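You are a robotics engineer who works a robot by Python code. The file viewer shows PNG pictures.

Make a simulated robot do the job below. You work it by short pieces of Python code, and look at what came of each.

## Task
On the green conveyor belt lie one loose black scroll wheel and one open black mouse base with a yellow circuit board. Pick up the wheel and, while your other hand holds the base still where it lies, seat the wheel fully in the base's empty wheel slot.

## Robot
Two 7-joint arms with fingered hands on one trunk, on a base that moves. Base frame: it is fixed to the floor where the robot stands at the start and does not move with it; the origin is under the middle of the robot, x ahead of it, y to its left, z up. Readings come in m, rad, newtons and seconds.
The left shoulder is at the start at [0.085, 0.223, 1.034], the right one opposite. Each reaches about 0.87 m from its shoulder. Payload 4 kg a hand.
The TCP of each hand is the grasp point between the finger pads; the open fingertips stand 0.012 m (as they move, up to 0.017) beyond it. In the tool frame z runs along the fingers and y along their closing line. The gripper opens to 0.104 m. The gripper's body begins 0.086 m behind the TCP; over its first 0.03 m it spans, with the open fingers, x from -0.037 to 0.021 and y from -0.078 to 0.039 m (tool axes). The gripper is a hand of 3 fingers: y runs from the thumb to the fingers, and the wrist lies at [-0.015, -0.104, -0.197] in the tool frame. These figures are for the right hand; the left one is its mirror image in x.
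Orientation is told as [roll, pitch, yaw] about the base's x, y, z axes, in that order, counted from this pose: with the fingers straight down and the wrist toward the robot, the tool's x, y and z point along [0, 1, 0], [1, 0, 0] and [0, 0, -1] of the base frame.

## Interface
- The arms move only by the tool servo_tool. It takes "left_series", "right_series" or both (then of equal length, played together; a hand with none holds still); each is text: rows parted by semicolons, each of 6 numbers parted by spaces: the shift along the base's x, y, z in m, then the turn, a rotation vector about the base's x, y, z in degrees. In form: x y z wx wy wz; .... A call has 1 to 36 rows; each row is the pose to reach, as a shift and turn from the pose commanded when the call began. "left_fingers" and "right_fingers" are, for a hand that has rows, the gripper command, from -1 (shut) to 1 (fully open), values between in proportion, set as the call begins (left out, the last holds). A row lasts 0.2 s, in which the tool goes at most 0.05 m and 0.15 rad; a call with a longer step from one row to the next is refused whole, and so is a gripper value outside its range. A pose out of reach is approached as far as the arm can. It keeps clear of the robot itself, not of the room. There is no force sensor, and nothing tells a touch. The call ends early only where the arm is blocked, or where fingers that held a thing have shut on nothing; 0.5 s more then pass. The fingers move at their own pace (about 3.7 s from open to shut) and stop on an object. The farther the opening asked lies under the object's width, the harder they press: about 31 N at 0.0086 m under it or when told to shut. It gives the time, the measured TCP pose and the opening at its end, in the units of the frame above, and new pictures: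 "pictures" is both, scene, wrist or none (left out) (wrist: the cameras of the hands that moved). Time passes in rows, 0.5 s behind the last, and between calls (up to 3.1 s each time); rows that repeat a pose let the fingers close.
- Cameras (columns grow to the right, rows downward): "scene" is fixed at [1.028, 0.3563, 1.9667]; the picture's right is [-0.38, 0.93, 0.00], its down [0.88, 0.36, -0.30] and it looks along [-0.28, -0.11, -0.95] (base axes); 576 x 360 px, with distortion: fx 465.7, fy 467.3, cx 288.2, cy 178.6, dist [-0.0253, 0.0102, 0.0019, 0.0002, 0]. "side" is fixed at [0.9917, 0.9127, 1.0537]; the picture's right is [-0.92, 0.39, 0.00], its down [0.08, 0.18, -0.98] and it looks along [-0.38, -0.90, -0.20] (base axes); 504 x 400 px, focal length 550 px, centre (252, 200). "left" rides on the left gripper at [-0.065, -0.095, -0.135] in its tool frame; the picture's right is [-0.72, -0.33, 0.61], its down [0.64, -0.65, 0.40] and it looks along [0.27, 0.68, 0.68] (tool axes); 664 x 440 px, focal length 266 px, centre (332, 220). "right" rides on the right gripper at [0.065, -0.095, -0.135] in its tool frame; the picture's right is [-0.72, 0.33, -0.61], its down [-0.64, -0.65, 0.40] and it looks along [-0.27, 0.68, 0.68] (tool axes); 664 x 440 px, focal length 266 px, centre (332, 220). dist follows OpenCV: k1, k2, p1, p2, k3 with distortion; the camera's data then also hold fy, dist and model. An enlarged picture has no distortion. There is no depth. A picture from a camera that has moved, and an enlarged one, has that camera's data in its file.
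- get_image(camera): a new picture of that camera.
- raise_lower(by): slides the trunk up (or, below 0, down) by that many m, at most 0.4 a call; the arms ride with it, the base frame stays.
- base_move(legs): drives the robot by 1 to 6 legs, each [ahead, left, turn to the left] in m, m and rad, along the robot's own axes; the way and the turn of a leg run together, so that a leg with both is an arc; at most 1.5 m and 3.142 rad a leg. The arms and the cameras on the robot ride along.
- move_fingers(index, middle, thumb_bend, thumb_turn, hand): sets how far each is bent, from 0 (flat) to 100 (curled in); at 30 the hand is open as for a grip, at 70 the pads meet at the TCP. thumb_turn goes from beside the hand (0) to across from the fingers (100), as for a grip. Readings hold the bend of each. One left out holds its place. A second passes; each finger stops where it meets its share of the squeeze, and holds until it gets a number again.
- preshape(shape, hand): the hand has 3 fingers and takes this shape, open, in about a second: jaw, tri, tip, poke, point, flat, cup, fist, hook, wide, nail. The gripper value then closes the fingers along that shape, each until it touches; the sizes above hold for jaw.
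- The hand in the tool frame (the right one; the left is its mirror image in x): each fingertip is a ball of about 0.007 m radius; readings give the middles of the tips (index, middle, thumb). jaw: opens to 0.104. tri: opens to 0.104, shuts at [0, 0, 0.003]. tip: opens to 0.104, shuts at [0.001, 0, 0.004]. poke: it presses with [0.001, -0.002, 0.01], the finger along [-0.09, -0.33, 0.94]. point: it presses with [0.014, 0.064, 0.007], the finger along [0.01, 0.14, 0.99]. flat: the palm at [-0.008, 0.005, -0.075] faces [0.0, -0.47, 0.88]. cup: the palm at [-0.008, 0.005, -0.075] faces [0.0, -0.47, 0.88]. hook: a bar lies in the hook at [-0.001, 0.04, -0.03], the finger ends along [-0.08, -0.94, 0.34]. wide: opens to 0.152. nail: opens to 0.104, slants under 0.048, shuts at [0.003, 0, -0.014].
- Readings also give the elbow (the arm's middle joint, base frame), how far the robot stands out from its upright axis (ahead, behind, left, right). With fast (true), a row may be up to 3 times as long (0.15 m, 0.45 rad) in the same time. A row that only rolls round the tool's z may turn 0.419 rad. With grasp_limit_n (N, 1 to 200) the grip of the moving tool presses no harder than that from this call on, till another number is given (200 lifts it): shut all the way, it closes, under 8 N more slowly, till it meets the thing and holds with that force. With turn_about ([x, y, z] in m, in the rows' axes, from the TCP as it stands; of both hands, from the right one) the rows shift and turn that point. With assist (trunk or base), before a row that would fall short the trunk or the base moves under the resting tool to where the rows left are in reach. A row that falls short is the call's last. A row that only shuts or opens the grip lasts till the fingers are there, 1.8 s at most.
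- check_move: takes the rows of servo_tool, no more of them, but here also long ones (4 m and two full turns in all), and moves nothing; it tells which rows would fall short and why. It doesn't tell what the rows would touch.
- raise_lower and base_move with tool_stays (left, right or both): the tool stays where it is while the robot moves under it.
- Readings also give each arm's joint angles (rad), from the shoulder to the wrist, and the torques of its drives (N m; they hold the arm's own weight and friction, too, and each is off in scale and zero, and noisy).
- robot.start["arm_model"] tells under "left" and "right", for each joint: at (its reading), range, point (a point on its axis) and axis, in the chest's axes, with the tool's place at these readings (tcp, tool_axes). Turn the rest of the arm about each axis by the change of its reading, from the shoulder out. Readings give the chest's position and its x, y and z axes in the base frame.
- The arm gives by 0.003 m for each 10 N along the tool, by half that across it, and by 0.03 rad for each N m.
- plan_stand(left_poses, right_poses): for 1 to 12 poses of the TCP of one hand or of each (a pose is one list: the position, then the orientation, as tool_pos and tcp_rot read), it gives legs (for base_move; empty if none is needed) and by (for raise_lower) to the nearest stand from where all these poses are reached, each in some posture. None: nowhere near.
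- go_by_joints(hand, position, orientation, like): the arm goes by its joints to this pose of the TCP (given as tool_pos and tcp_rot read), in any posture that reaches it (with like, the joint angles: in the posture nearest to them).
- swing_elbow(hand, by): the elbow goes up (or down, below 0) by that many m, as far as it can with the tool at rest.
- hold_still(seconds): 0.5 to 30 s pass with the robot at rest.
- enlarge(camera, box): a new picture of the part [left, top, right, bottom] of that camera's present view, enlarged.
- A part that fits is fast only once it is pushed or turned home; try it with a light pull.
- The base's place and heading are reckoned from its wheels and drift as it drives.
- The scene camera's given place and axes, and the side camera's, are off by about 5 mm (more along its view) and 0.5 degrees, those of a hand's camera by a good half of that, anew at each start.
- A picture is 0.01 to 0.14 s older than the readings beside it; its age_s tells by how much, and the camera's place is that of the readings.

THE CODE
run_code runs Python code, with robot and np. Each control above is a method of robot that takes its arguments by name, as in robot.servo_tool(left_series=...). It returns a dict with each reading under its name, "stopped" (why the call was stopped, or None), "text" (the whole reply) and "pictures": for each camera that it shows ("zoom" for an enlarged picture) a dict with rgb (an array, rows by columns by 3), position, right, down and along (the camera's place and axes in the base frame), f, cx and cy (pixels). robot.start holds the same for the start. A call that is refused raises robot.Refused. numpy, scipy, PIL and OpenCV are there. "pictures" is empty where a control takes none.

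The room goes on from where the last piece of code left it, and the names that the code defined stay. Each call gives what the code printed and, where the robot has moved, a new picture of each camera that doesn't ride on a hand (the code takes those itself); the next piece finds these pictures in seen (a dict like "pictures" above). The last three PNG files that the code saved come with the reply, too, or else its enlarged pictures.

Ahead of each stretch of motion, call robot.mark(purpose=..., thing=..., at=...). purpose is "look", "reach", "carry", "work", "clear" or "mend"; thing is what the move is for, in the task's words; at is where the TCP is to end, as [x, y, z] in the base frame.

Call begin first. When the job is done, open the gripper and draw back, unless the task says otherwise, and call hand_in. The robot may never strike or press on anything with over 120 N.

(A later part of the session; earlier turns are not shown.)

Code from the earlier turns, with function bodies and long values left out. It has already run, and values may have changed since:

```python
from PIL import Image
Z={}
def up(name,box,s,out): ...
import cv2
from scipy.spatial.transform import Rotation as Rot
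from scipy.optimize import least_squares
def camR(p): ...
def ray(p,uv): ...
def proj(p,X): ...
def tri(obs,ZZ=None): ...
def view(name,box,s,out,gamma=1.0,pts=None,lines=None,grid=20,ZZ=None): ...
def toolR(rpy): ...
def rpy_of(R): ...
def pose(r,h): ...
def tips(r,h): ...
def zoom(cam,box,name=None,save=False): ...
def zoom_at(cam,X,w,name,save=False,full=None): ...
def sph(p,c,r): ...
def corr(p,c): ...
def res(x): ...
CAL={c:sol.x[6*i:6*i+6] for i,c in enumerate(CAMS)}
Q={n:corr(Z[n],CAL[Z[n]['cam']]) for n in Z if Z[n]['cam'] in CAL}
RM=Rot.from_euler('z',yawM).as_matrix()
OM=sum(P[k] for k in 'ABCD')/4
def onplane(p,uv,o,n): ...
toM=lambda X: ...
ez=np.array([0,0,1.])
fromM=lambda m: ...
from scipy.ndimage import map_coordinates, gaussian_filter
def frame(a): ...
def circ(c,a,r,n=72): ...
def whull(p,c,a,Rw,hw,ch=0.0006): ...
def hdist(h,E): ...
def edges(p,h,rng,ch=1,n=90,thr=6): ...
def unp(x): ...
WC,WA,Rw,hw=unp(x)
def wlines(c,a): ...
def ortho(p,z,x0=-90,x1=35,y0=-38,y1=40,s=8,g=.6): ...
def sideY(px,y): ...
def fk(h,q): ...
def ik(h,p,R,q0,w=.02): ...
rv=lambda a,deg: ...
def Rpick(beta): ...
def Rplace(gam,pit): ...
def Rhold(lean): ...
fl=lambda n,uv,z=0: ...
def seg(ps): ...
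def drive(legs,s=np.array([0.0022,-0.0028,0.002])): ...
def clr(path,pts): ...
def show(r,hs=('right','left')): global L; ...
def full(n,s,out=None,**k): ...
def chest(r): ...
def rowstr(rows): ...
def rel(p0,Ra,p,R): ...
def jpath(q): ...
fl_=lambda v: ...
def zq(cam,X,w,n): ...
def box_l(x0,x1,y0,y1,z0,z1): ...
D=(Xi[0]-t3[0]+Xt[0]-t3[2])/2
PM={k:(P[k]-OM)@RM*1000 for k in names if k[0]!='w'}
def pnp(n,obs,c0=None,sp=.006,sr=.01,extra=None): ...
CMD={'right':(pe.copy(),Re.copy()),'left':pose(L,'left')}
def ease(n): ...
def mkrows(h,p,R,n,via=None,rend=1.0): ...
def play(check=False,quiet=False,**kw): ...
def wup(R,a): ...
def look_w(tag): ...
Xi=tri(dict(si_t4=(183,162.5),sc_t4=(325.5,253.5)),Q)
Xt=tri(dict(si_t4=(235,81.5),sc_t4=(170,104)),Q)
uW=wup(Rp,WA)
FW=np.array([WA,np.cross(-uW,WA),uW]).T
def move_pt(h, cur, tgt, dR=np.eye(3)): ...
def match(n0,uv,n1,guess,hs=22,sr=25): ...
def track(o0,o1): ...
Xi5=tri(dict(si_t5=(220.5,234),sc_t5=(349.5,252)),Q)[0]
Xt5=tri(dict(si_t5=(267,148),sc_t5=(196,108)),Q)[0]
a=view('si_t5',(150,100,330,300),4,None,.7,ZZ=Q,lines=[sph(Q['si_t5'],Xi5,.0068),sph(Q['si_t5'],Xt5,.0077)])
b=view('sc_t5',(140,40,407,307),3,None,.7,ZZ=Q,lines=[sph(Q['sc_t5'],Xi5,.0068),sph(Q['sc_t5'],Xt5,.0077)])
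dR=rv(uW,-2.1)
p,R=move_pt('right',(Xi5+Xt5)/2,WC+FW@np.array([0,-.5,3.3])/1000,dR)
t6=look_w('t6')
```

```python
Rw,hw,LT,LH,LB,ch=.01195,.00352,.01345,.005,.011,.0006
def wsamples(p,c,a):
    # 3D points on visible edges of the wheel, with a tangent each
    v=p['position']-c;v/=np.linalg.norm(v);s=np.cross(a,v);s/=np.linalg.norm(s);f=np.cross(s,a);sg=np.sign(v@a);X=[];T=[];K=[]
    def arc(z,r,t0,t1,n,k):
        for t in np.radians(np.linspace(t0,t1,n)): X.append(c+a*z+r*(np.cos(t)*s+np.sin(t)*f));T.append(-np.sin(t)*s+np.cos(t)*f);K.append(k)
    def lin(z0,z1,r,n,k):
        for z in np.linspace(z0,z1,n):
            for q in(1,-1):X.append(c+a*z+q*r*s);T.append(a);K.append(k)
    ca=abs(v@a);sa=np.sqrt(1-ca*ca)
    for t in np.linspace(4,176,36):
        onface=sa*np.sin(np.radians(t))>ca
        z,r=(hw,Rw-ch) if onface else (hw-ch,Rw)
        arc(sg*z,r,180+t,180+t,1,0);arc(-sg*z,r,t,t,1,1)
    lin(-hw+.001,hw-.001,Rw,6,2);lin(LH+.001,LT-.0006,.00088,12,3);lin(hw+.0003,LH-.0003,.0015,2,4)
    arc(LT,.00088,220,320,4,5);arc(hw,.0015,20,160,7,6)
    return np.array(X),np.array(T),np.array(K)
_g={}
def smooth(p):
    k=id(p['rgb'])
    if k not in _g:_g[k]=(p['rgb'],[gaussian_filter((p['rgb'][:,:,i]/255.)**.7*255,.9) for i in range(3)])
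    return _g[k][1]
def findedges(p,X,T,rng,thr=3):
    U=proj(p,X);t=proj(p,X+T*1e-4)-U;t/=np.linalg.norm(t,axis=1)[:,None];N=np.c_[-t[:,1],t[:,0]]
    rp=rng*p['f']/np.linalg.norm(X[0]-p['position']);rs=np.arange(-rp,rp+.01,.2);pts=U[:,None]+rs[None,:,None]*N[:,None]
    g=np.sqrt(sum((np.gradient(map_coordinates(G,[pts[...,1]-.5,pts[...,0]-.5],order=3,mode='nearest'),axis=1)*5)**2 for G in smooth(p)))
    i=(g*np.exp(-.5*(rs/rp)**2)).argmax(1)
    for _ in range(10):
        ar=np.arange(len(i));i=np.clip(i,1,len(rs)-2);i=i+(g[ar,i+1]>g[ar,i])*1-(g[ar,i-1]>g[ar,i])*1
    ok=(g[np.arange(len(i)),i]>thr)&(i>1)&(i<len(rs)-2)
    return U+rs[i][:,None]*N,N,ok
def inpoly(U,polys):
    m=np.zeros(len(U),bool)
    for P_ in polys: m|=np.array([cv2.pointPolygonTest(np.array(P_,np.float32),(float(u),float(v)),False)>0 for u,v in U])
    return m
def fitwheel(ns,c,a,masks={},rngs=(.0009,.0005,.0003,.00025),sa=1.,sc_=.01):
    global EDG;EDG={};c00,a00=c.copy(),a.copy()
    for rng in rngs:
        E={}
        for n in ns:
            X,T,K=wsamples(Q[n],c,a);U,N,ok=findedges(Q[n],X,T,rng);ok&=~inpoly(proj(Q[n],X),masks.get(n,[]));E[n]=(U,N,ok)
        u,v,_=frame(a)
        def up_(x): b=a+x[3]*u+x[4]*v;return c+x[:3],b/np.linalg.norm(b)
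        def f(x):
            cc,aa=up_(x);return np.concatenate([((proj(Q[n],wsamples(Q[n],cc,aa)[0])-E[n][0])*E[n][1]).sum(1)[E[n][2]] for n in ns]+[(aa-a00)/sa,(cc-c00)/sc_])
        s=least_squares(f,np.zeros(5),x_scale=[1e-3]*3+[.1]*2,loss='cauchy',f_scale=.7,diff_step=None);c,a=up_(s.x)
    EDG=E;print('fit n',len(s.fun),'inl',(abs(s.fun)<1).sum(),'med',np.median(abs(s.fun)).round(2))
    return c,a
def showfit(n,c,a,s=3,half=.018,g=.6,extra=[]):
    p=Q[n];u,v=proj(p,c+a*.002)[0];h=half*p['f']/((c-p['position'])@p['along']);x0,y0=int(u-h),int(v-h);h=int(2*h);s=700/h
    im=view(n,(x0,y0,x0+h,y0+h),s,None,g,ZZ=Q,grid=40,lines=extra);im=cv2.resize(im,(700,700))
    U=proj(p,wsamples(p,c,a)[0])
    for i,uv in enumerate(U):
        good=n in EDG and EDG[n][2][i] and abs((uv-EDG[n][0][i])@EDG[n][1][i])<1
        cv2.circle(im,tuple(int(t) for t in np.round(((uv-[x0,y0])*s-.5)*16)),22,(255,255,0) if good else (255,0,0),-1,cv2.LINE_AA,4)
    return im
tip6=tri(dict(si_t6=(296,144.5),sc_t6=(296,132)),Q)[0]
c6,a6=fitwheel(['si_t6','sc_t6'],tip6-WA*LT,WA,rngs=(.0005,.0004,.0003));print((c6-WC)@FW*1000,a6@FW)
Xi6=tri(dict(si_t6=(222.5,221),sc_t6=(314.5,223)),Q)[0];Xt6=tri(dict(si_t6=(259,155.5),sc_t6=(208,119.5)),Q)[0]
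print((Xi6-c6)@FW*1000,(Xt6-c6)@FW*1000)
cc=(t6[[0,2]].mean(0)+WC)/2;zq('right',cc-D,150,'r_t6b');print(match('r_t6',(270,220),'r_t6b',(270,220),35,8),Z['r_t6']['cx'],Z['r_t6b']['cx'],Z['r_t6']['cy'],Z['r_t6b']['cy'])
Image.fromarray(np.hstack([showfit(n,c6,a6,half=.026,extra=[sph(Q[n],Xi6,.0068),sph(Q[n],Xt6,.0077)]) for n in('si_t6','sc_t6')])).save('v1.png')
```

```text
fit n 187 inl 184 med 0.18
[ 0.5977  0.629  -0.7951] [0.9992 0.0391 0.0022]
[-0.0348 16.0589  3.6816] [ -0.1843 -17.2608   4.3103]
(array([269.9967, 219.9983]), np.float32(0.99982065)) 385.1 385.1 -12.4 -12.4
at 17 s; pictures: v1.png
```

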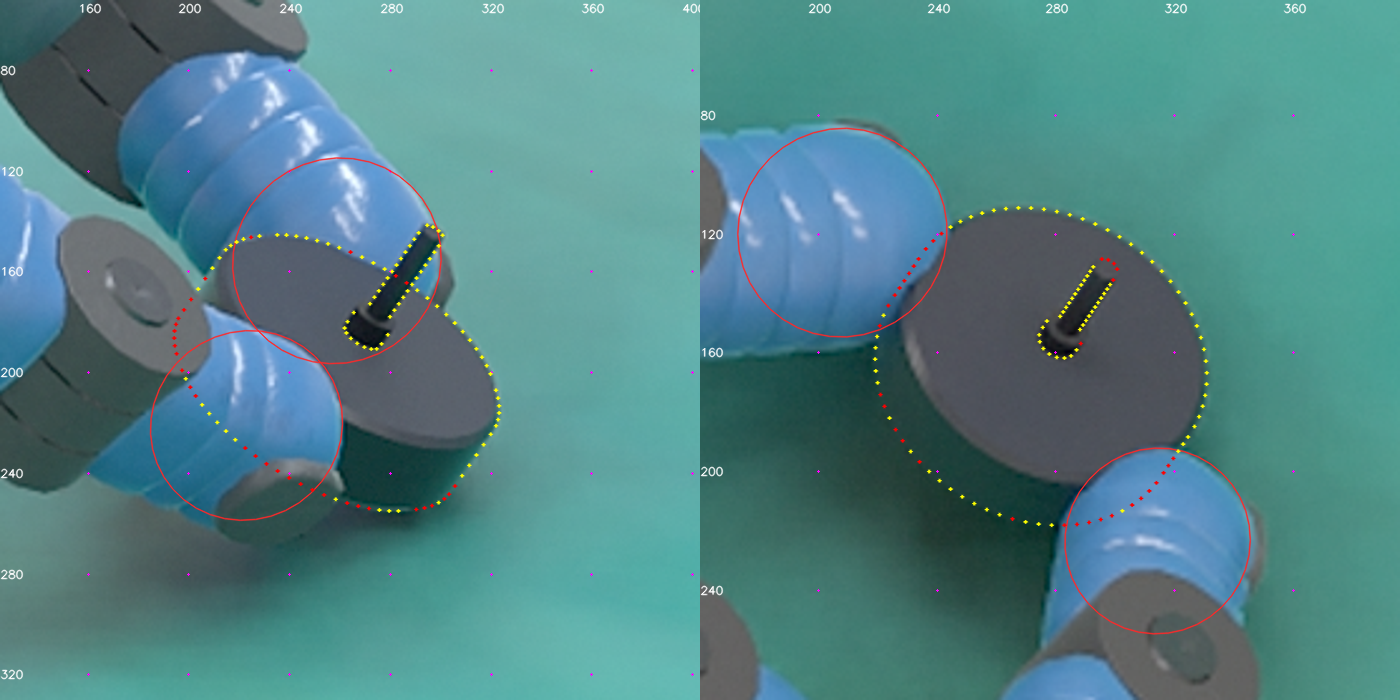

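```python
def wframe(a,ydir):
    y=ydir-a*(a@ydir);y/=np.linalg.norm(y);return np.array([y,a,np.cross(y,a)]).T
F6=wframe(a6,Xi6-Xt6)
dR=RM@rv([0,1,0],4)@F6.T
pR,RR=move_pt('right',c6,fromM([0,-1.5,30]),dR)
print(RM.T@RR, (dR@(Xi6-c6))@RM*1000,(dR@(Xt6-c6))@RM*1000)
pt,Rt=pose(L,'right');cT=Rt.T@(c6-pt-D);aT=Rt.T@a6;print(cT,aT)
RL=Rhold(45);GL=fromM([-43,1.1,2.8]);pL=GL-RL@[0,0,.003]-RL[:,2]*.018+ez*.012-D
n=24
rowsR=mkrows('right',pR,RR,n,via=[CMD['right'][0]+ez*.08,pR+ez*.04])
rowsL=mkrows('left',pL,RL,n,via=[pL-RL[:,2]*.1+ez*.05])
print(np.abs(np.diff(rowsL,axis=0)).max(0),np.linalg.norm(np.diff(rowsL[:,3:],axis=0),axis=1).max(),np.linalg.norm(np.diff(rowsL[:,:3],axis=0),axis=1).max())
play(check=True,right=rowsR,left=rowsL)
o,Rb=chest(L);q=np.array(L['left_joint angles'])
for row in rowsL[3::4]:
    p=CMD['left'][0]+row[:3];R=Rot.from_rotvec(np.radians(row[3:])).as_matrix()@CMD['left'][1];q,e,m=ik('left',Rb.T@(p-o),Rb.T@R,q);print(q.round(2),round(e,3),p,p+R@[-.065,-.095,-.135],Rb@fk('left',q)[2][3]+o)
```

```text
[[-0.0242  0.9985 -0.0489]
 [ 0.996   0.0199 -0.0872]
 [-0.0861 -0.0508 -0.995 ]] [16.2143  0.601   2.8601] [-16.999   -0.8496   5.1826]
[ 0.0012 -0.0008  0.0059] [ 0.9959  0.0186 -0.0887]
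[0.0156 0.0372 0.0166 2.7683 1.6986 6.4068] 7.182989833775072 0.042829777958759106
every row is in reach
left fingertips at the last pose, as now bent (base frame): [[0.848, 0.201, 0.779], [0.861, 0.201, 0.79], [0.844, 0.318, 0.784]]
right fingertips at the last pose, as now bent (base frame): [[0.92, 0.261, 0.789], [0.903, 0.254, 0.847], [0.887, 0.258, 0.792]]
[ 1.53  1.7  -1.03  2.16  1.55 -1.28  0.77] 0.0 [0.636  0.6427 1.0308] [0.5569 0.5473 1.1578] [0.236  0.7401 1.1486]
[ 1.62  1.36 -1.18  2.34  1.22 -1.21  0.96] 0.0 [0.6905 0.5033 0.9788] [0.5718 0.4243 1.0842] [0.3459 0.736  1.1448]
[ 1.57  0.91 -1.3   2.25  0.81 -1.15  0.86] 0.0 [0.752  0.369  0.9135] [0.5971 0.3328 0.992 ] [0.4749 0.6847 1.0998]
[ 1.28  0.6  -1.21  2.03  0.62 -1.01  0.28] 0.0 [0.8028 0.2878 0.851 ] [0.6366 0.3092 0.9094] [0.52   0.639  0.9868]
[ 1.12  0.48 -1.14  1.83  0.74 -0.82 -0.36] 0.0 [0.8346 0.2614 0.8049] [0.6785 0.329  0.8553] [0.5174 0.6149 0.926 ]
[ 1.09  0.46 -1.13  1.75  0.86 -0.75 -0.65] 0.0 [0.8456 0.2596 0.7869] [0.6979 0.3445 0.8363] [0.5154 0.6097 0.9143]
at 17 s; pictures: scene, side
```

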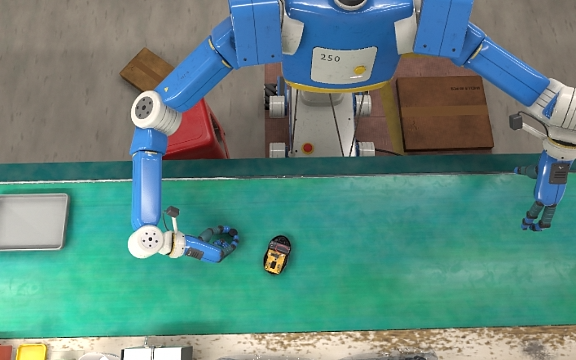

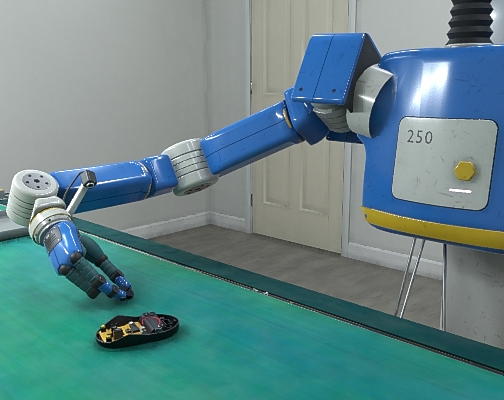

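```python
def handpts(h,w):
    s=1 if h=='right' else -1;o=[]
    for a,b,r in[([0,w,.003],[0,max(w,.045),-.03],.01),([0,.045,-.03],[.005,.03,-.085],.011),([0,-w,.003],[0,-max(w-.008,.035),-.045],.01),([0,-.04,-.05],[0,-.035,-.09],.017),([-.015,.035,-.03],[-.012,0,-.03],.01),([-.008,.015,-.095],[-.008,-.04,-.125],.028),([-.012,-.06,-.145],[-.015,-.104,-.197],.042),([0,-.07,-.15],[.07,-.105,-.145],.008),([.069,-.105,-.145],[.069,-.105,-.145],.024)]:
        for p in np.linspace(a,b,6):o.append([p[0]*s,p[1],p[2],r])
    return np.array(o)
def gap(pr,Rr,pl,Rl,wl=.05):
    A=handpts('right',.017);B=handpts('left',wl);a=pr+A[:,:3]@Rr.T;b=pl+B[:,:3]@Rl.T
    d=np.linalg.norm(a[:,None]-b[None],axis=2)-A[:,3:]-B[:,3];i=np.unravel_index(d.argmin(),d.shape);return round(d.min()*1000),int(i[0]//6),int(i[1]//6)
ab=lambda h,row:(CMD[h][0]+row[:3],Rot.from_rotvec(np.radians(row[3:])).as_matrix()@CMD[h][1])
print([gap(*ab('right',a),*ab('left',b)) for a,b in zip(rowsR,rowsL)])
print(gap(pR-ez*.0215,RR,GL-RL@[0,0,.003]-D,RL,.036))
print([toM(ab('right',a)[0]+D+ab('right',a)[1]@cT).round() for a in rowsR[1::2]])
```

```text
[(647, 1, 0), (631, 1, 0), (605, 1, 0), (571, 1, 0), (530, 1, 0), (483, 1, 0), (433, 1, 0), (381, 1, 0), (328, 1, 0), (277, 1, 0), (216, 8, 1), (157, 8, 1), (105, 8, 1), (61, 8, 5), (29, 8, 5), (15, 8, 5), (17, 3, 0), (18, 3, 4), (17, 8, 6), (11, 8, 6), (7, 8, 6), (4, 8, 6), (2, 8, 6), (2, 8, 6)]
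(-7, 8, 6)
[array([ -45., -129.,    8.]), array([ -44., -127.,   20.]), array([ -42., -121.,   34.]), array([ -37., -108.,   48.]), array([-31., -89.,  58.]), array([-23., -66.,  62.]), array([-15., -42.,  61.]), array([ -8., -23.,  55.]), array([ -4., -11.,  47.]), array([-2., -5., 39.]), array([-1., -3., 33.]), array([-1., -3., 31.])]
at 17 s; pictures: none, as the robot has not moved
```

```python
A=handpts('right',.017);a=pt+D+A[:,:3]@Rt.T
zq('side',a.mean(0)+[0,0,.02],170,'si_h');zq('scene',a.mean(0)+[.02,-.04,.02],150,'sc_h')
for i,n in enumerate(('si_h','sc_h')):full(n,2,'v%d'%(i+1),lines=[sph(Q[n],a[j],A[j,3]) for j in(30,35,36,41,53)])
F6_=F6
for lean,sk,pit in[(50,0,4),(50,6,6),(52,6,6),(54,6,6)]:
    dR=RM@rv([0,1,0],pit)@F6.T;p1,R1=move_pt('right',c6,fromM([0,1,8.5]),dR);R2=rv(ez,sk)@Rhold(lean);p2=fromM([-44,1.1,2.8])-R2@[0,0,.003]-D
    print(lean,sk,pit,gap(p1,R1,p2,R2,.036),'cam h',(p2+R2@[-.069,-.105,-.145])[2]-.7507)
```

```text
50 0 4 (8, 8, 6) cam h 0.05157677566132157
50 6 6 (17, 3, 4) cam h 0.05157677566132157
52 6 6 (18, 3, 4) cam h 0.046046432352256916
54 6 6 (19, 3, 4) cam h 0.04047132073033799
at 17 s; pictures: v1.png, v2.png
```

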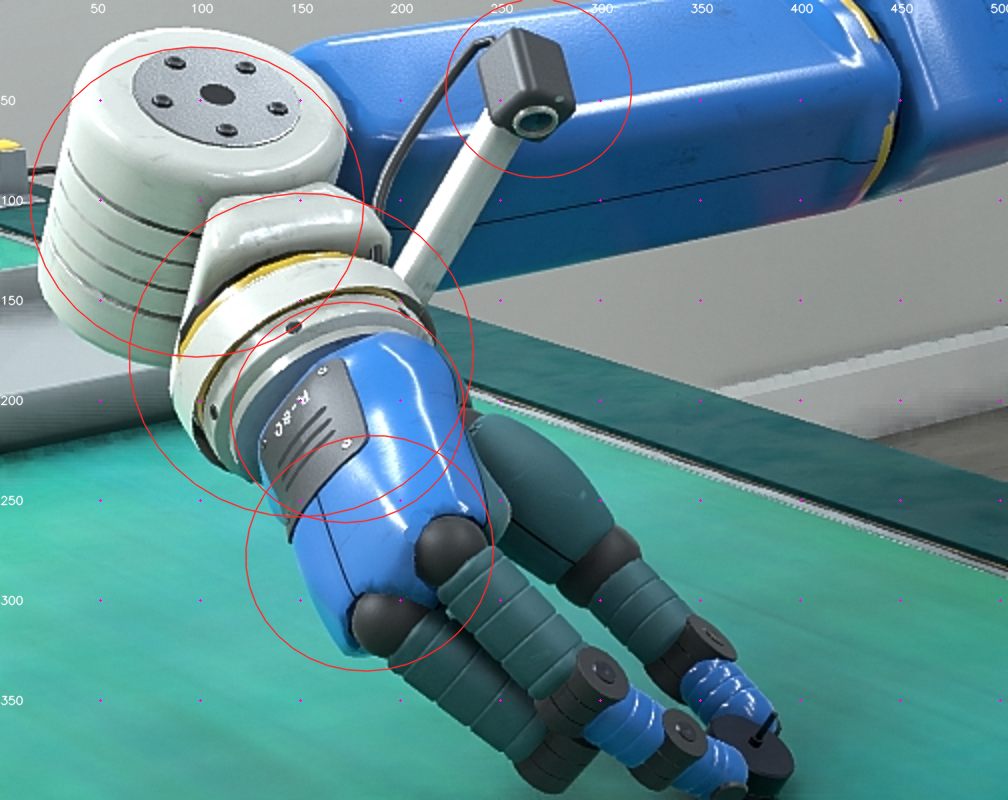

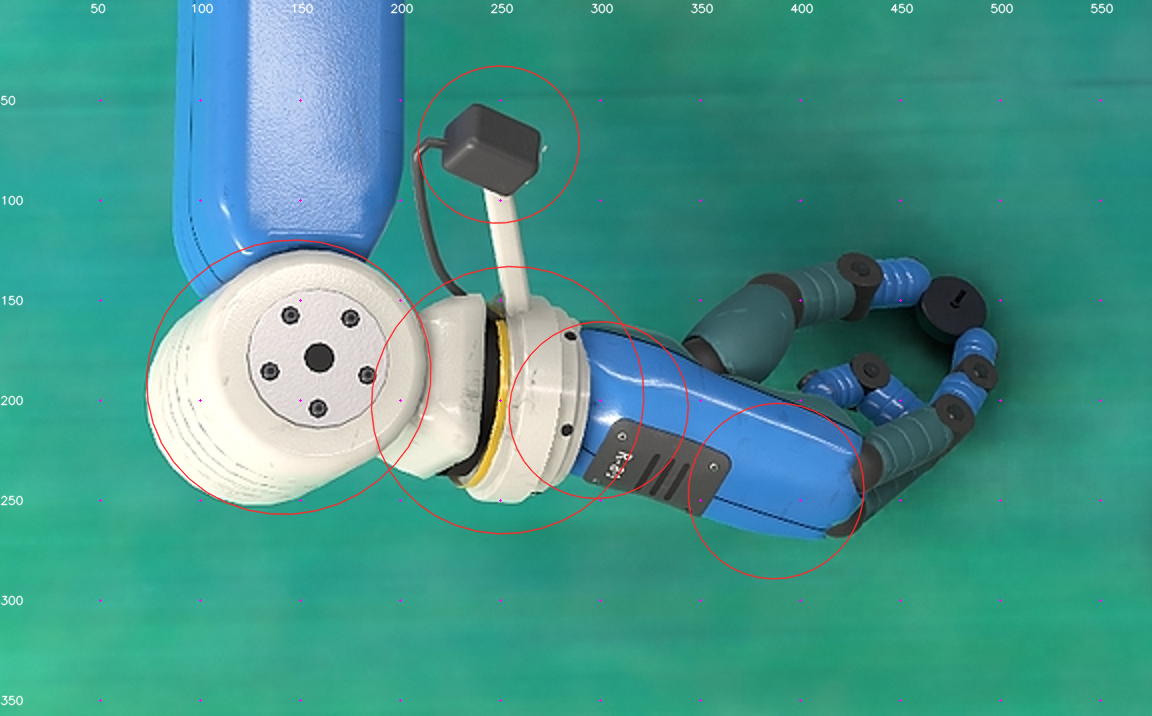

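```python
dR=RM@rv([0,1,0],6)@F6.T
pR,RR=move_pt('right',c6,fromM([0,-1.5,30]),dR)
RL=rv(ez,6)@Rhold(52);GL=fromM([-43,1.1,2.8]);pL=GL-RL@[0,0,.003]-RL[:,2]*.018+ez*.010-D
rowsR=mkrows('right',pR,RR,n:=23,via=[CMD['right'][0]+ez*.08,pR+ez*.04+[.015,0,0]])
rowsL=mkrows('left',pL,RL,n,via=[pL-RL[:,2]*.11+ez*.03])
g=[gap(*ab('right',a),*ab('left',b))[0] for a,b in zip(rowsR,rowsL)];print(g);assert min(g)>12
robot.mark(purpose='reach',thing='mouse base',at=fl_(GL-D))
r=robot.preshape(shape='tip',hand='left');show(r)
robot.mark(purpose='carry',thing='scroll wheel',at=fl_(pR))
r=play(right=rowsR,left=rowsL,left_fingers=.5)
for c in ('right','left'):
    p=robot.get_image(camera=c)['pictures'][c];Image.fromarray(p['rgb']).save(c+'.png')
```

```text
[647, 629, 600, 563, 518, 468, 415, 360, 306, 248, 186, 131, 86, 55, 43, 33, 33, 31, 32, 31, 29, 27, 27]
t 18.3 stopped None base [0.2792, 0.1943, 0.4] chest [0.2832, 0.1955, 1.03]
right ('tool_pos', [0.8731, 0.1302, 0.763]) ('tcp_rot', [0.871, 0.015, 1.17]) ('grip_width', 0.0207) ('shape', 'tip') ('bend', [63.0, 100.0, 63.0, 100.0]) ('fingertips', [[0.0011, 0.0166, 0.0035], [-0.0085, -0.0033, -0.0584], [0.0011, -0.0156, 0.0023]]) ('joint angles', [0.543, 0.997, -0.405, 1.215, 2.107, -1.515, -0.431]) ('elbow', [0.6811, -0.1473, 0.8958])
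left ('tool_pos', [0.6122, 0.7073, 1.0521]) ('tcp_rot', [0.002, 0.001, 0.403]) ('grip_width', 0.1029) ('shape', 'tip') ('bend', [31.0, 92.0, 30.0, 97.0]) ('fingertips', [[-0.0013, 0.0581, 0.0029], [0.0091, -0.0043, -0.0452], [-0.0002, -0.0579, 0.0025]]) ('joint angles', [0.831, 1.131, 0.117, 1.974, 1.192, -2.005, 0.55]) ('elbow', [0.3349, 0.7464, 0.9871])
t 24.0 stopped None base [0.2792, 0.1943, 0.4] chest [0.2832, 0.1953, 1.0299]
right ('tool_pos', [0.9033, 0.2583, 0.7936]) ('tcp_rot', [-0.086, 0.088, 0.088]) ('grip_width', 0.0207) ('shape', 'tip') ('bend', [63.0, 100.0, 63.0, 100.0]) ('fingertips', [[0.0011, 0.0166, 0.0035], [-0.0085, -0.0033, -0.0584], [0.0011, -0.0156, 0.0023]]) ('joint angles', [1.038, 0.929, -0.946, 1.852, 0.808, -1.628, 1.288]) ('elbow', [0.7502, -0.061, 0.969])
left ('tool_pos', [0.8445, 0.2574, 0.7813]) ('tcp_rot', [0.909, 0.002, -1.397]) ('grip_width', 0.0787) ('shape', 'tip') ('bend', [40.0, 93.0, 41.0, 99.0]) ('fingertips', [[-0.0007, 0.0457, 0.0045], [0.0091, -0.0045, -0.0468], [0.0003, -0.0473, 0.0027]]) ('joint angles', [1.264, 0.522, -1.412, 1.847, 0.401, -0.67, -0.04]) ('elbow', [0.5292, 0.6144, 0.9666])
right read-cmd mm/deg [-0.99 -0.54 -0.24 -0.03  0.13 -0.08]
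left read-cmd mm/deg [ 0.43 -0.37 -1.63  0.13 -0.06 -0.03]
["left joints allow a turn about the tool's z of: [1.047, -1.396]", "right joints allow a turn about the tool's z of: [2.269, -2.967]"]
at 24 s; pictures: scene, side, right.png, left.png
```

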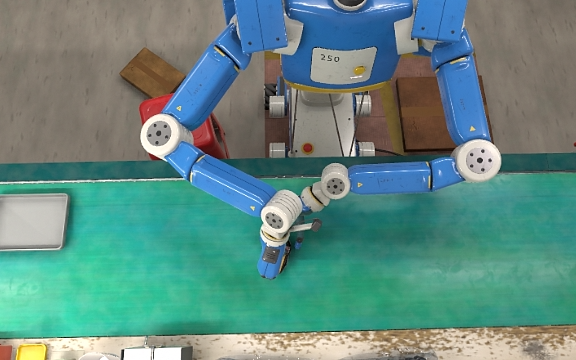

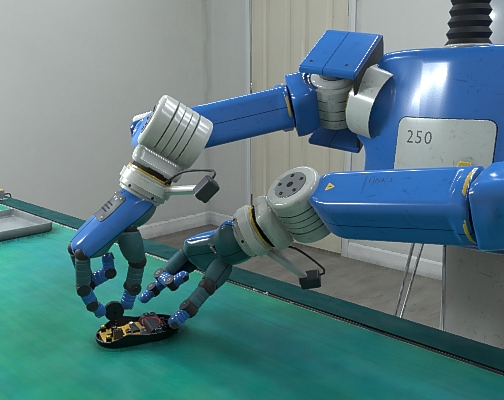

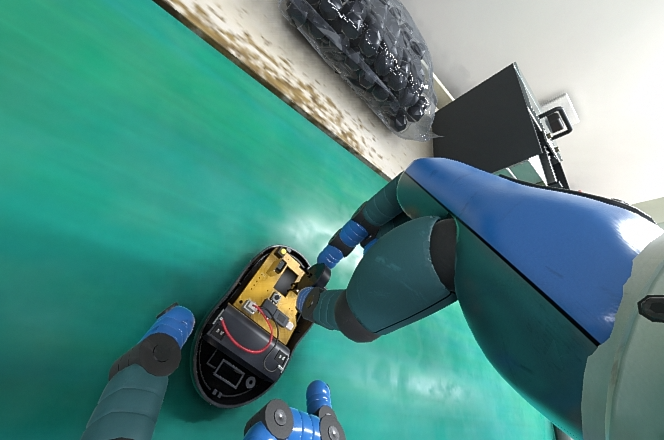

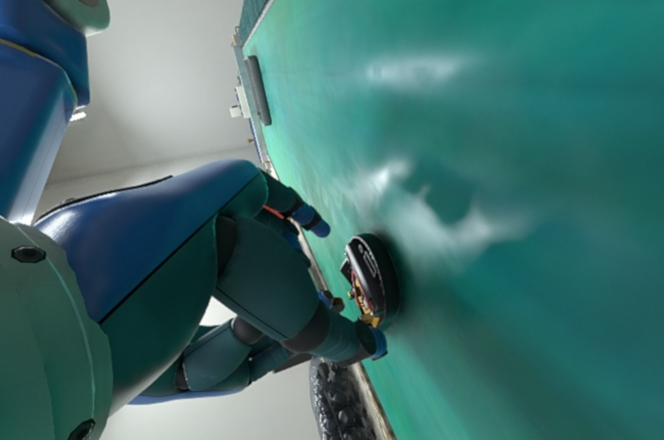

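```python
def zq(cam,X,w,n):
    hand=cam in('left','right')
    zoom_at(cam,X-D if hand else X,w,n)
    if hand: Z[n]['position']=np.array(Z[n]['position'])+D
    Q[n]=corr(Z[n],CAL[cam]);return Q[n]
def wguess(): pt,Rt=pose(L,'right');return pt+D+Rt@cT,Rt@aT
c7,a7=wguess();tl7=tips(L,'left')+D;S7=L
zq('side',fromM([0,4,20]),66,'si_7');zq('right',fromM([0,4,14]),120,'r_7');zq('left',fromM([0,4,20]),100,'l_7');zq('scene',fromM([-25,15,15]),80,'sc_7')
zq('side',fromM([-35,4,20]),120,'si_7b');zoom('right',[140,235,370,425],'r_7b');Z['r_7b']['position']=Z['r_7b']['position']+D;Q['r_7b']=corr(Z['r_7b'],CAL['right'])
MP=lambda ks=None:[fromM(PM[k]) for k in (ks or PM)]
full('r_7',2.2,'v1',gamma=.6,grid=20);full('si_7',2.5,'v2',gamma=.6,pts=MP())
Image.fromarray(np.hstack([full('l_7',1.25,gamma=.6)[:537],full('sc_7',1.5,gamma=.6)])).save('v3.png')
```

```text
at 24 s; pictures: v1.png, v2.png, v3.png
```

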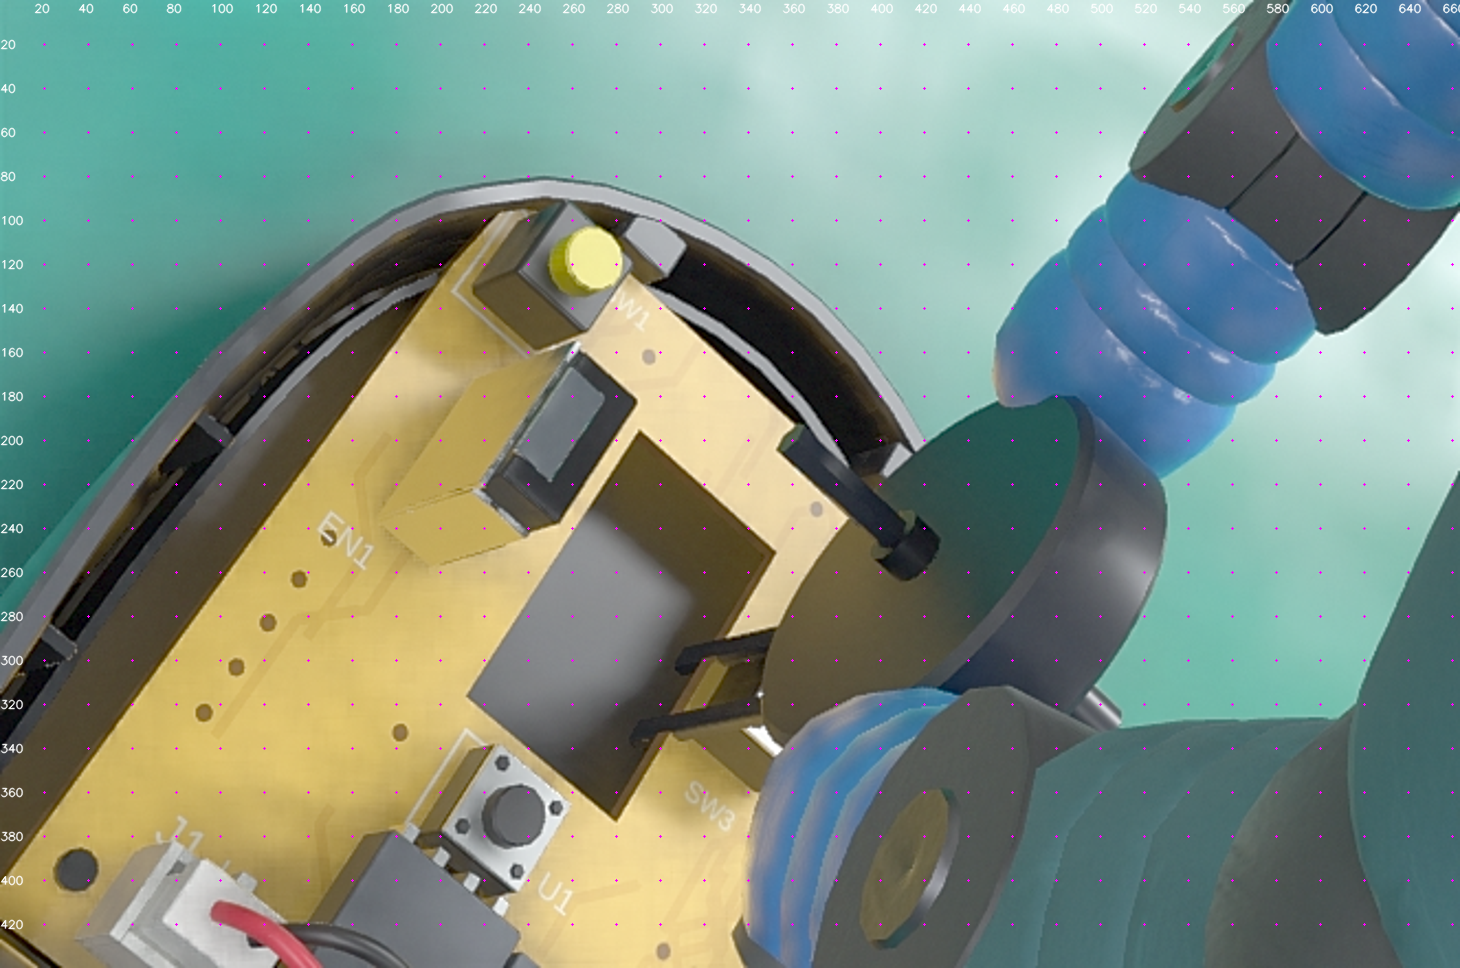

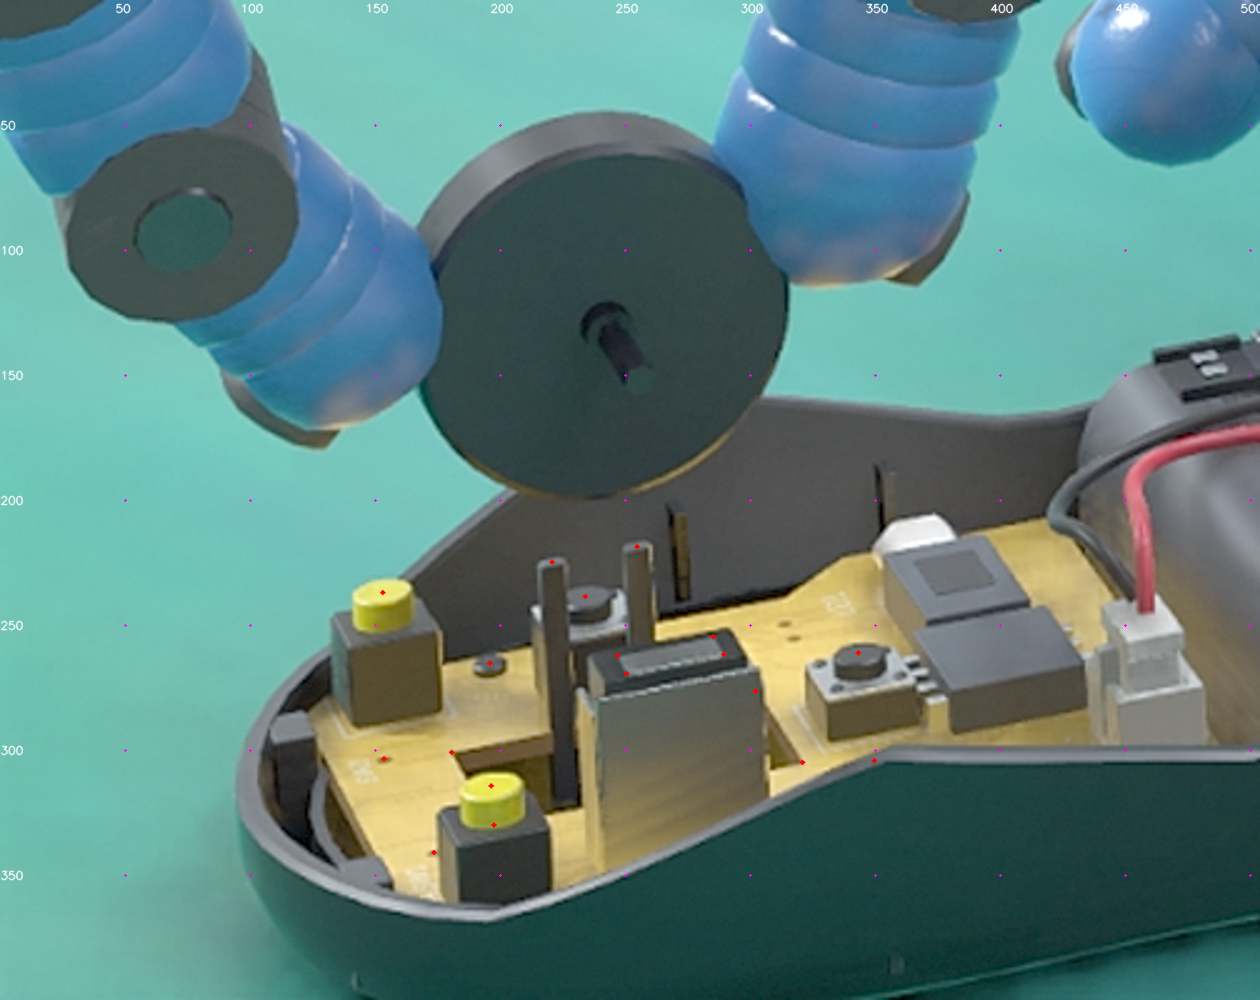

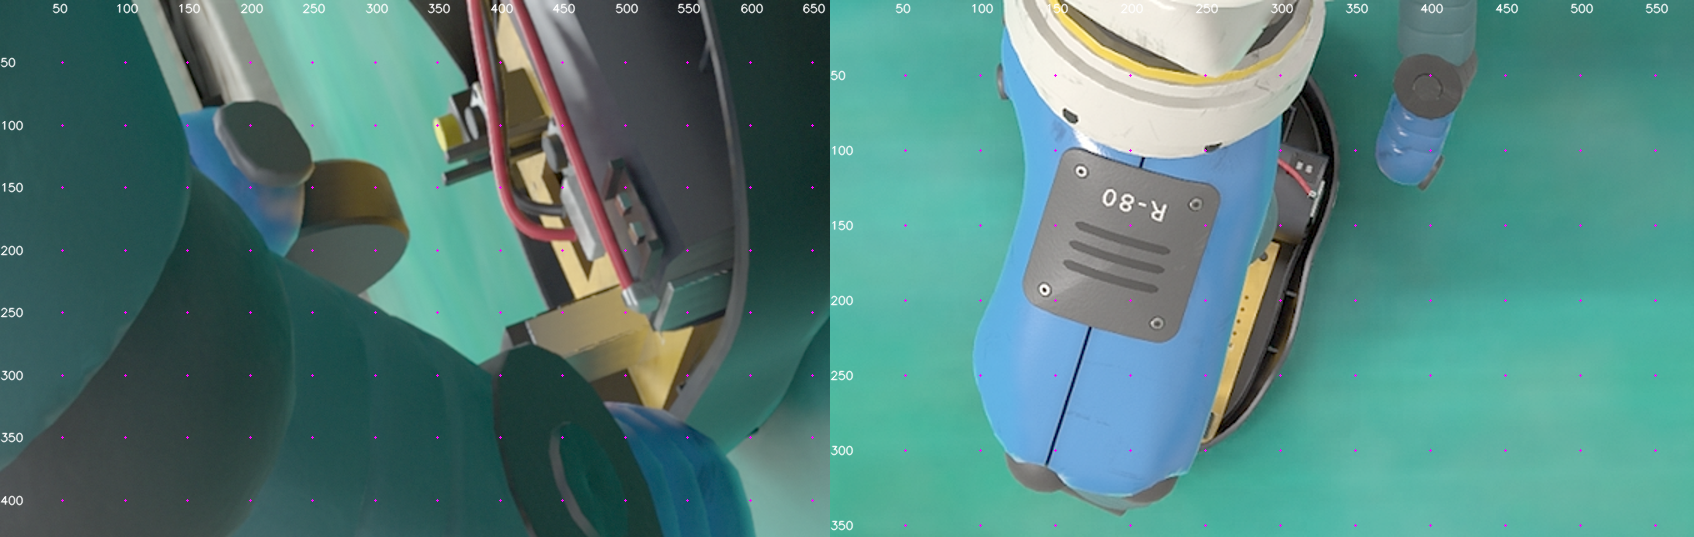

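```python
ob=dict(sw1=(594,258),sw4=(518,816),A=(617,822),B=(466,694),C=(640,430),D=(776,552),v1=(648.5,356.5),v2=(816.5,509.5),v3=(400.5,732.5),eib=(551,484),eif=(606,397),eob=(518,453),eof=(571,367))
ob7={k:np.array(v)/2.2 for k,v in ob.items()}
C7=pnp('r_7',ob7,sp=.002,sr=.008);Q['r_7b']=corr(Z['r_7b'],C7)
print({k:(proj(Q['r_7'],fromM(PM[k]))[0]-v).round(1) for k,v in ob7.items()})
for uv in[(204.5,712.5),(236.5,667.5),(268,622.5),(299,579.5),(663.5,951.5)]:print(toM(onplane(Q['r_7'],np.array(uv)/2.2,OM,ez)))
for uv in[(1031,175),(1011,236),(991,297),(970,358),(264,186)]:print('sc',toM(onplane(Q['sc_m'],np.array(uv)/4+[120,90],OM,ez)))
tip7=tri(dict(si_7=(640/2.5,378/2.5),r_7=(793/2.2,438/2.2)),Q);print(toM(tip7[0]),tip7[1])
mk7={'r_7':[np.array([(740,900),(770,740),(830,690),(930,675),(1020,675),(1090,700),(1090,900)])/2.2,np.array([(985,380),(1050,380),(1050,415),(985,420)])/2.2],'si_7':[np.array([(380,215),(450,215),(450,390),(380,390)])/2.5,np.array([(705,130),(800,130),(800,285),(740,285)])/2.5]}
c7,a7=fitwheel(['si_7','r_7'],tip7[0]-a7*LT,a7,mk7);print(toM(c7),a7@RM,'tip',toM(c7+a7*LT))
Image.fromarray(np.hstack([showfit(n,c7,a7) for n in('si_7','r_7')])).save('v1.png')
full('r_7b',2,'v2',lines=[sph(Q['r_7b'],c,.007) for c in tl7[[0,2]]]);full('si_7b',2.5,'v3',lines=[sph(Q['si_7b'],c,.007) for c in tl7[[0,2]]]);
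```

```text
r_7 rms px 0.6058897364214081 shift [ 0.0008  0.0014 -0.002 ] rot [ 0.0012 -0.0002 -0.0084]
{'sw1': array([0.4, 0.8]), 'sw4': array([ 0.7, -0.2]), 'A': array([-0.6, -0.7]), 'B': array([0.3, 1.3]), 'C': array([-0.2,  0.1]), 'D': array([-0.3,  0.1]), 'v1': array([ 0.4, -0.4]), 'v2': array([ 0.1, -0.3]), 'v3': array([0.1, 0.4]), 'eib': array([-0. , -0.6]), 'eif': array([0.4, 0.8]), 'eob': array([-1.7, -0.9]), 'eof': array([ 0.4, -0.2])}
[-19.93  18.09   0.  ]
[-16.97  18.1    0.  ]
[-13.95  18.13   0.  ]
[-10.98  18.12   0.  ]
[-13.88 -12.96   0.  ]
sc [-19.97  18.06   0.  ]
sc [-16.98  18.08   0.  ]
sc [-13.99  18.11   0.  ]
sc [-10.99  18.09   0.  ]
sc [ -8.01 -15.92   0.  ]
[-0.13  9.69 29.66] [0.0377 0.0377]
fit n 175 inl 164 med 0.29
[-0.23 -3.8  29.46] [0.0113 0.9999 0.002 ] tip [-0.08  9.64 29.49]
at 24 s; pictures: v1.png, v2.png, v3.png
```

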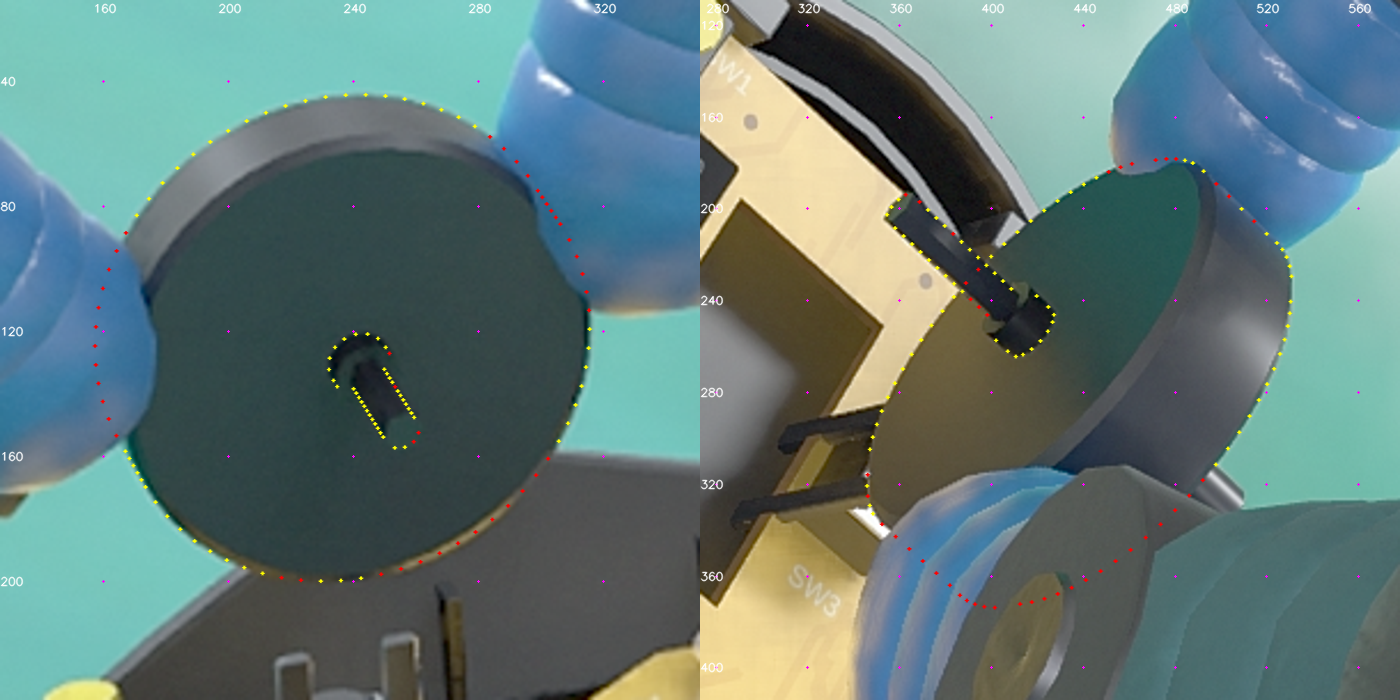

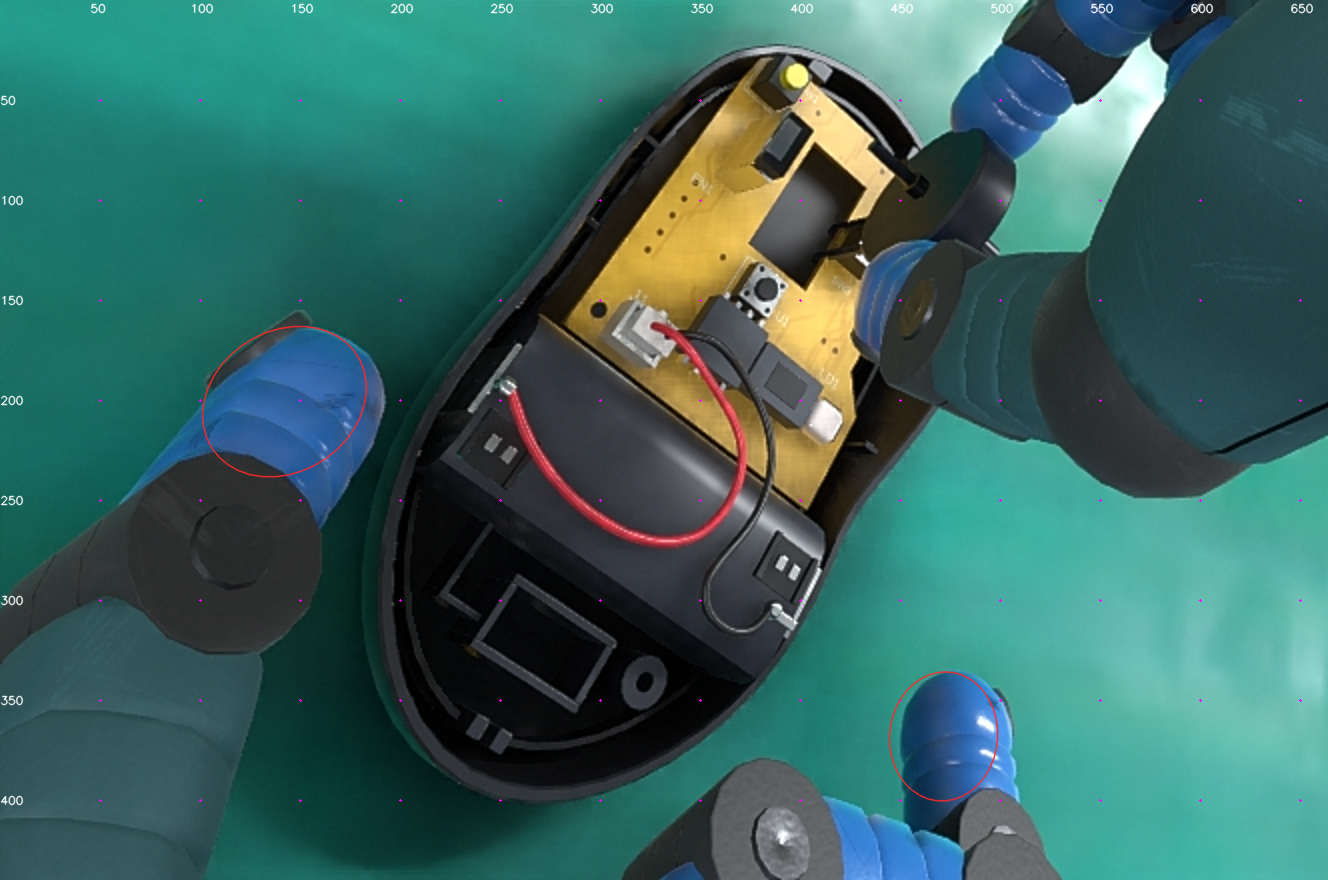

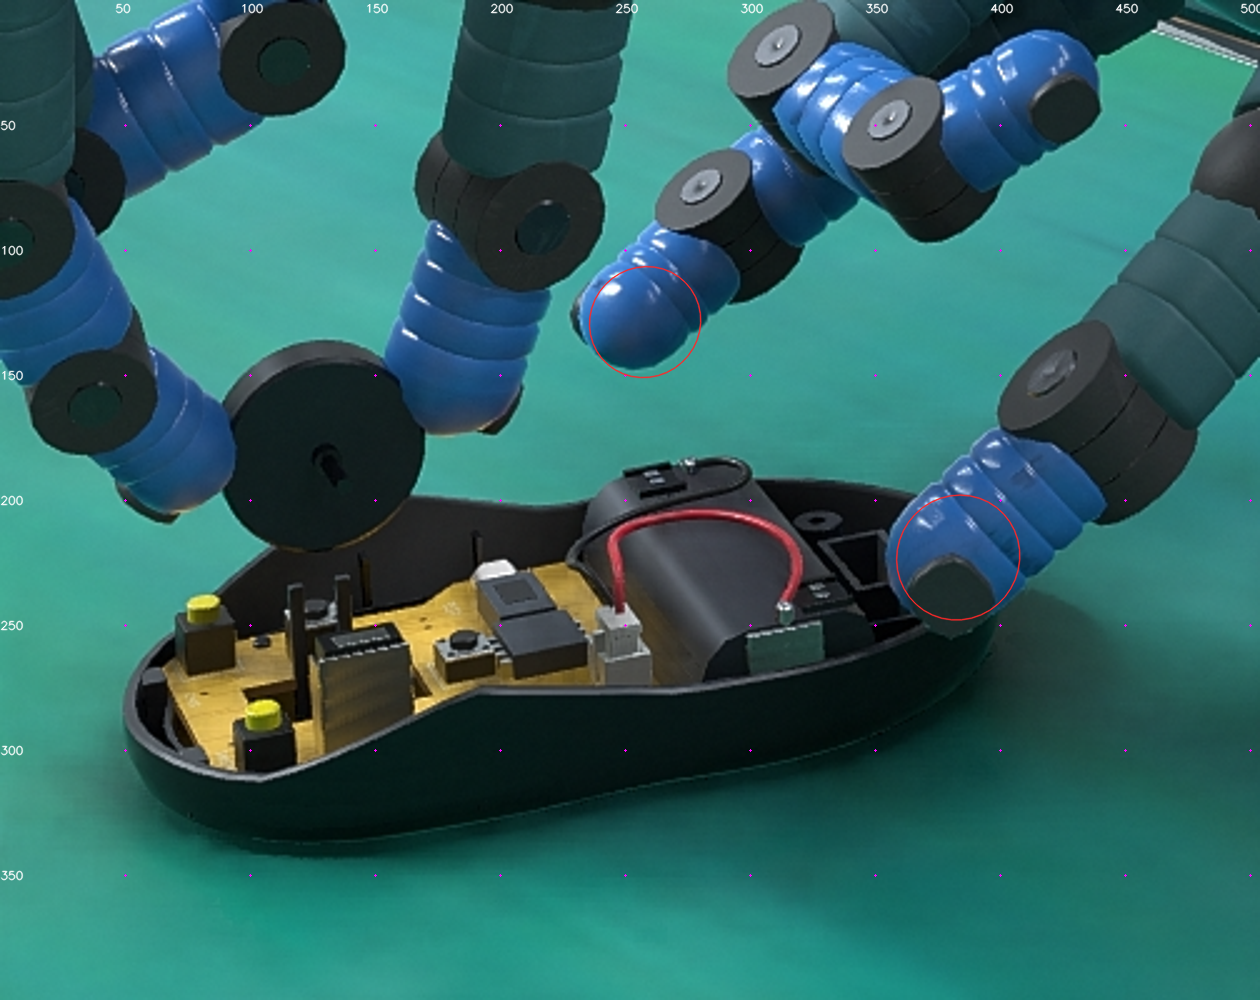

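```python
Li=tri(dict(r_7b=(477.5,367.5),si_7b=(254,126.4)),Q);Lt=tri(dict(r_7b=(147,204),si_7b=(382,226.4)),Q)
print(toM(Li[0]),Li[1],toM(Lt[0]),Lt[1],toM(tl7))
p,R=move_pt('left',(Li[0]+Lt[0])/2,fromM([-43,1.6,3.3]))
print(p-CMD['left'][0])
robot.mark(purpose='reach',thing='mouse base',at=fl_(p))
r=play(left=mkrows('left',p,R,5),left_fingers=.27)
tl8=tips(L,'left')+D
zq('side',fromM([-35,4,20]),120,'si_8b');zoom('right',[140,235,370,425],'r_8b');Z['r_8b']['position']=Z['r_8b']['position']+D;Q['r_8b']=corr(Z['r_8b'],C7)
full('r_8b',2,'v2',lines=[sph(Q['r_8b'],c,.007) for c in tl8[[0,2]]],pts=MP());full('si_8b',2.5,'v3',lines=[sph(Q['si_8b'],c,.007) for c in tl8[[0,2]]],gamma=.7);print(toM(tl8))
```

```text
[-50.4  -47.63  21.07] [0.1197 0.1197] [-61.68  44.96  21.19] [0.0169 0.0169] [[-51.19 -46.15  20.69]
 [-90.67   0.12  60.05]
 [-61.67  46.26  22.77]]
[ 0.0128  0.0038 -0.0178]
t 25.3 stopped None base [0.2792, 0.1943, 0.4] chest [0.2832, 0.1953, 1.0299]
left ('tool_pos', [0.857, 0.2622, 0.7633]) ('tcp_rot', [0.909, 0.003, -1.397]) ('grip_width', 0.0655) ('shape', 'tip') ('bend', [44.0, 93.0, 44.0, 100.0]) ('fingertips', [[0.0, 0.0402, 0.0042], [0.0091, -0.0045, -0.0468], [0.0003, -0.0413, 0.0031]]) ('joint angles', [1.243, 0.503, -1.426, 1.778, 0.387, -0.616, -0.056]) ('elbow', [0.5324, 0.6115, 0.9552])
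left read-cmd mm/deg [ 0.13  0.6  -1.8   0.18 -0.05 -0.03]
["left joints allow a turn about the tool's z of: [0.698, -1.396]"]
[[-38.77 -36.73   3.4 ]
 [-77.86   4.    42.05]
 [-47.93  44.25   4.55]]
at 25 s; pictures: scene, side, v2.png, v3.png
```

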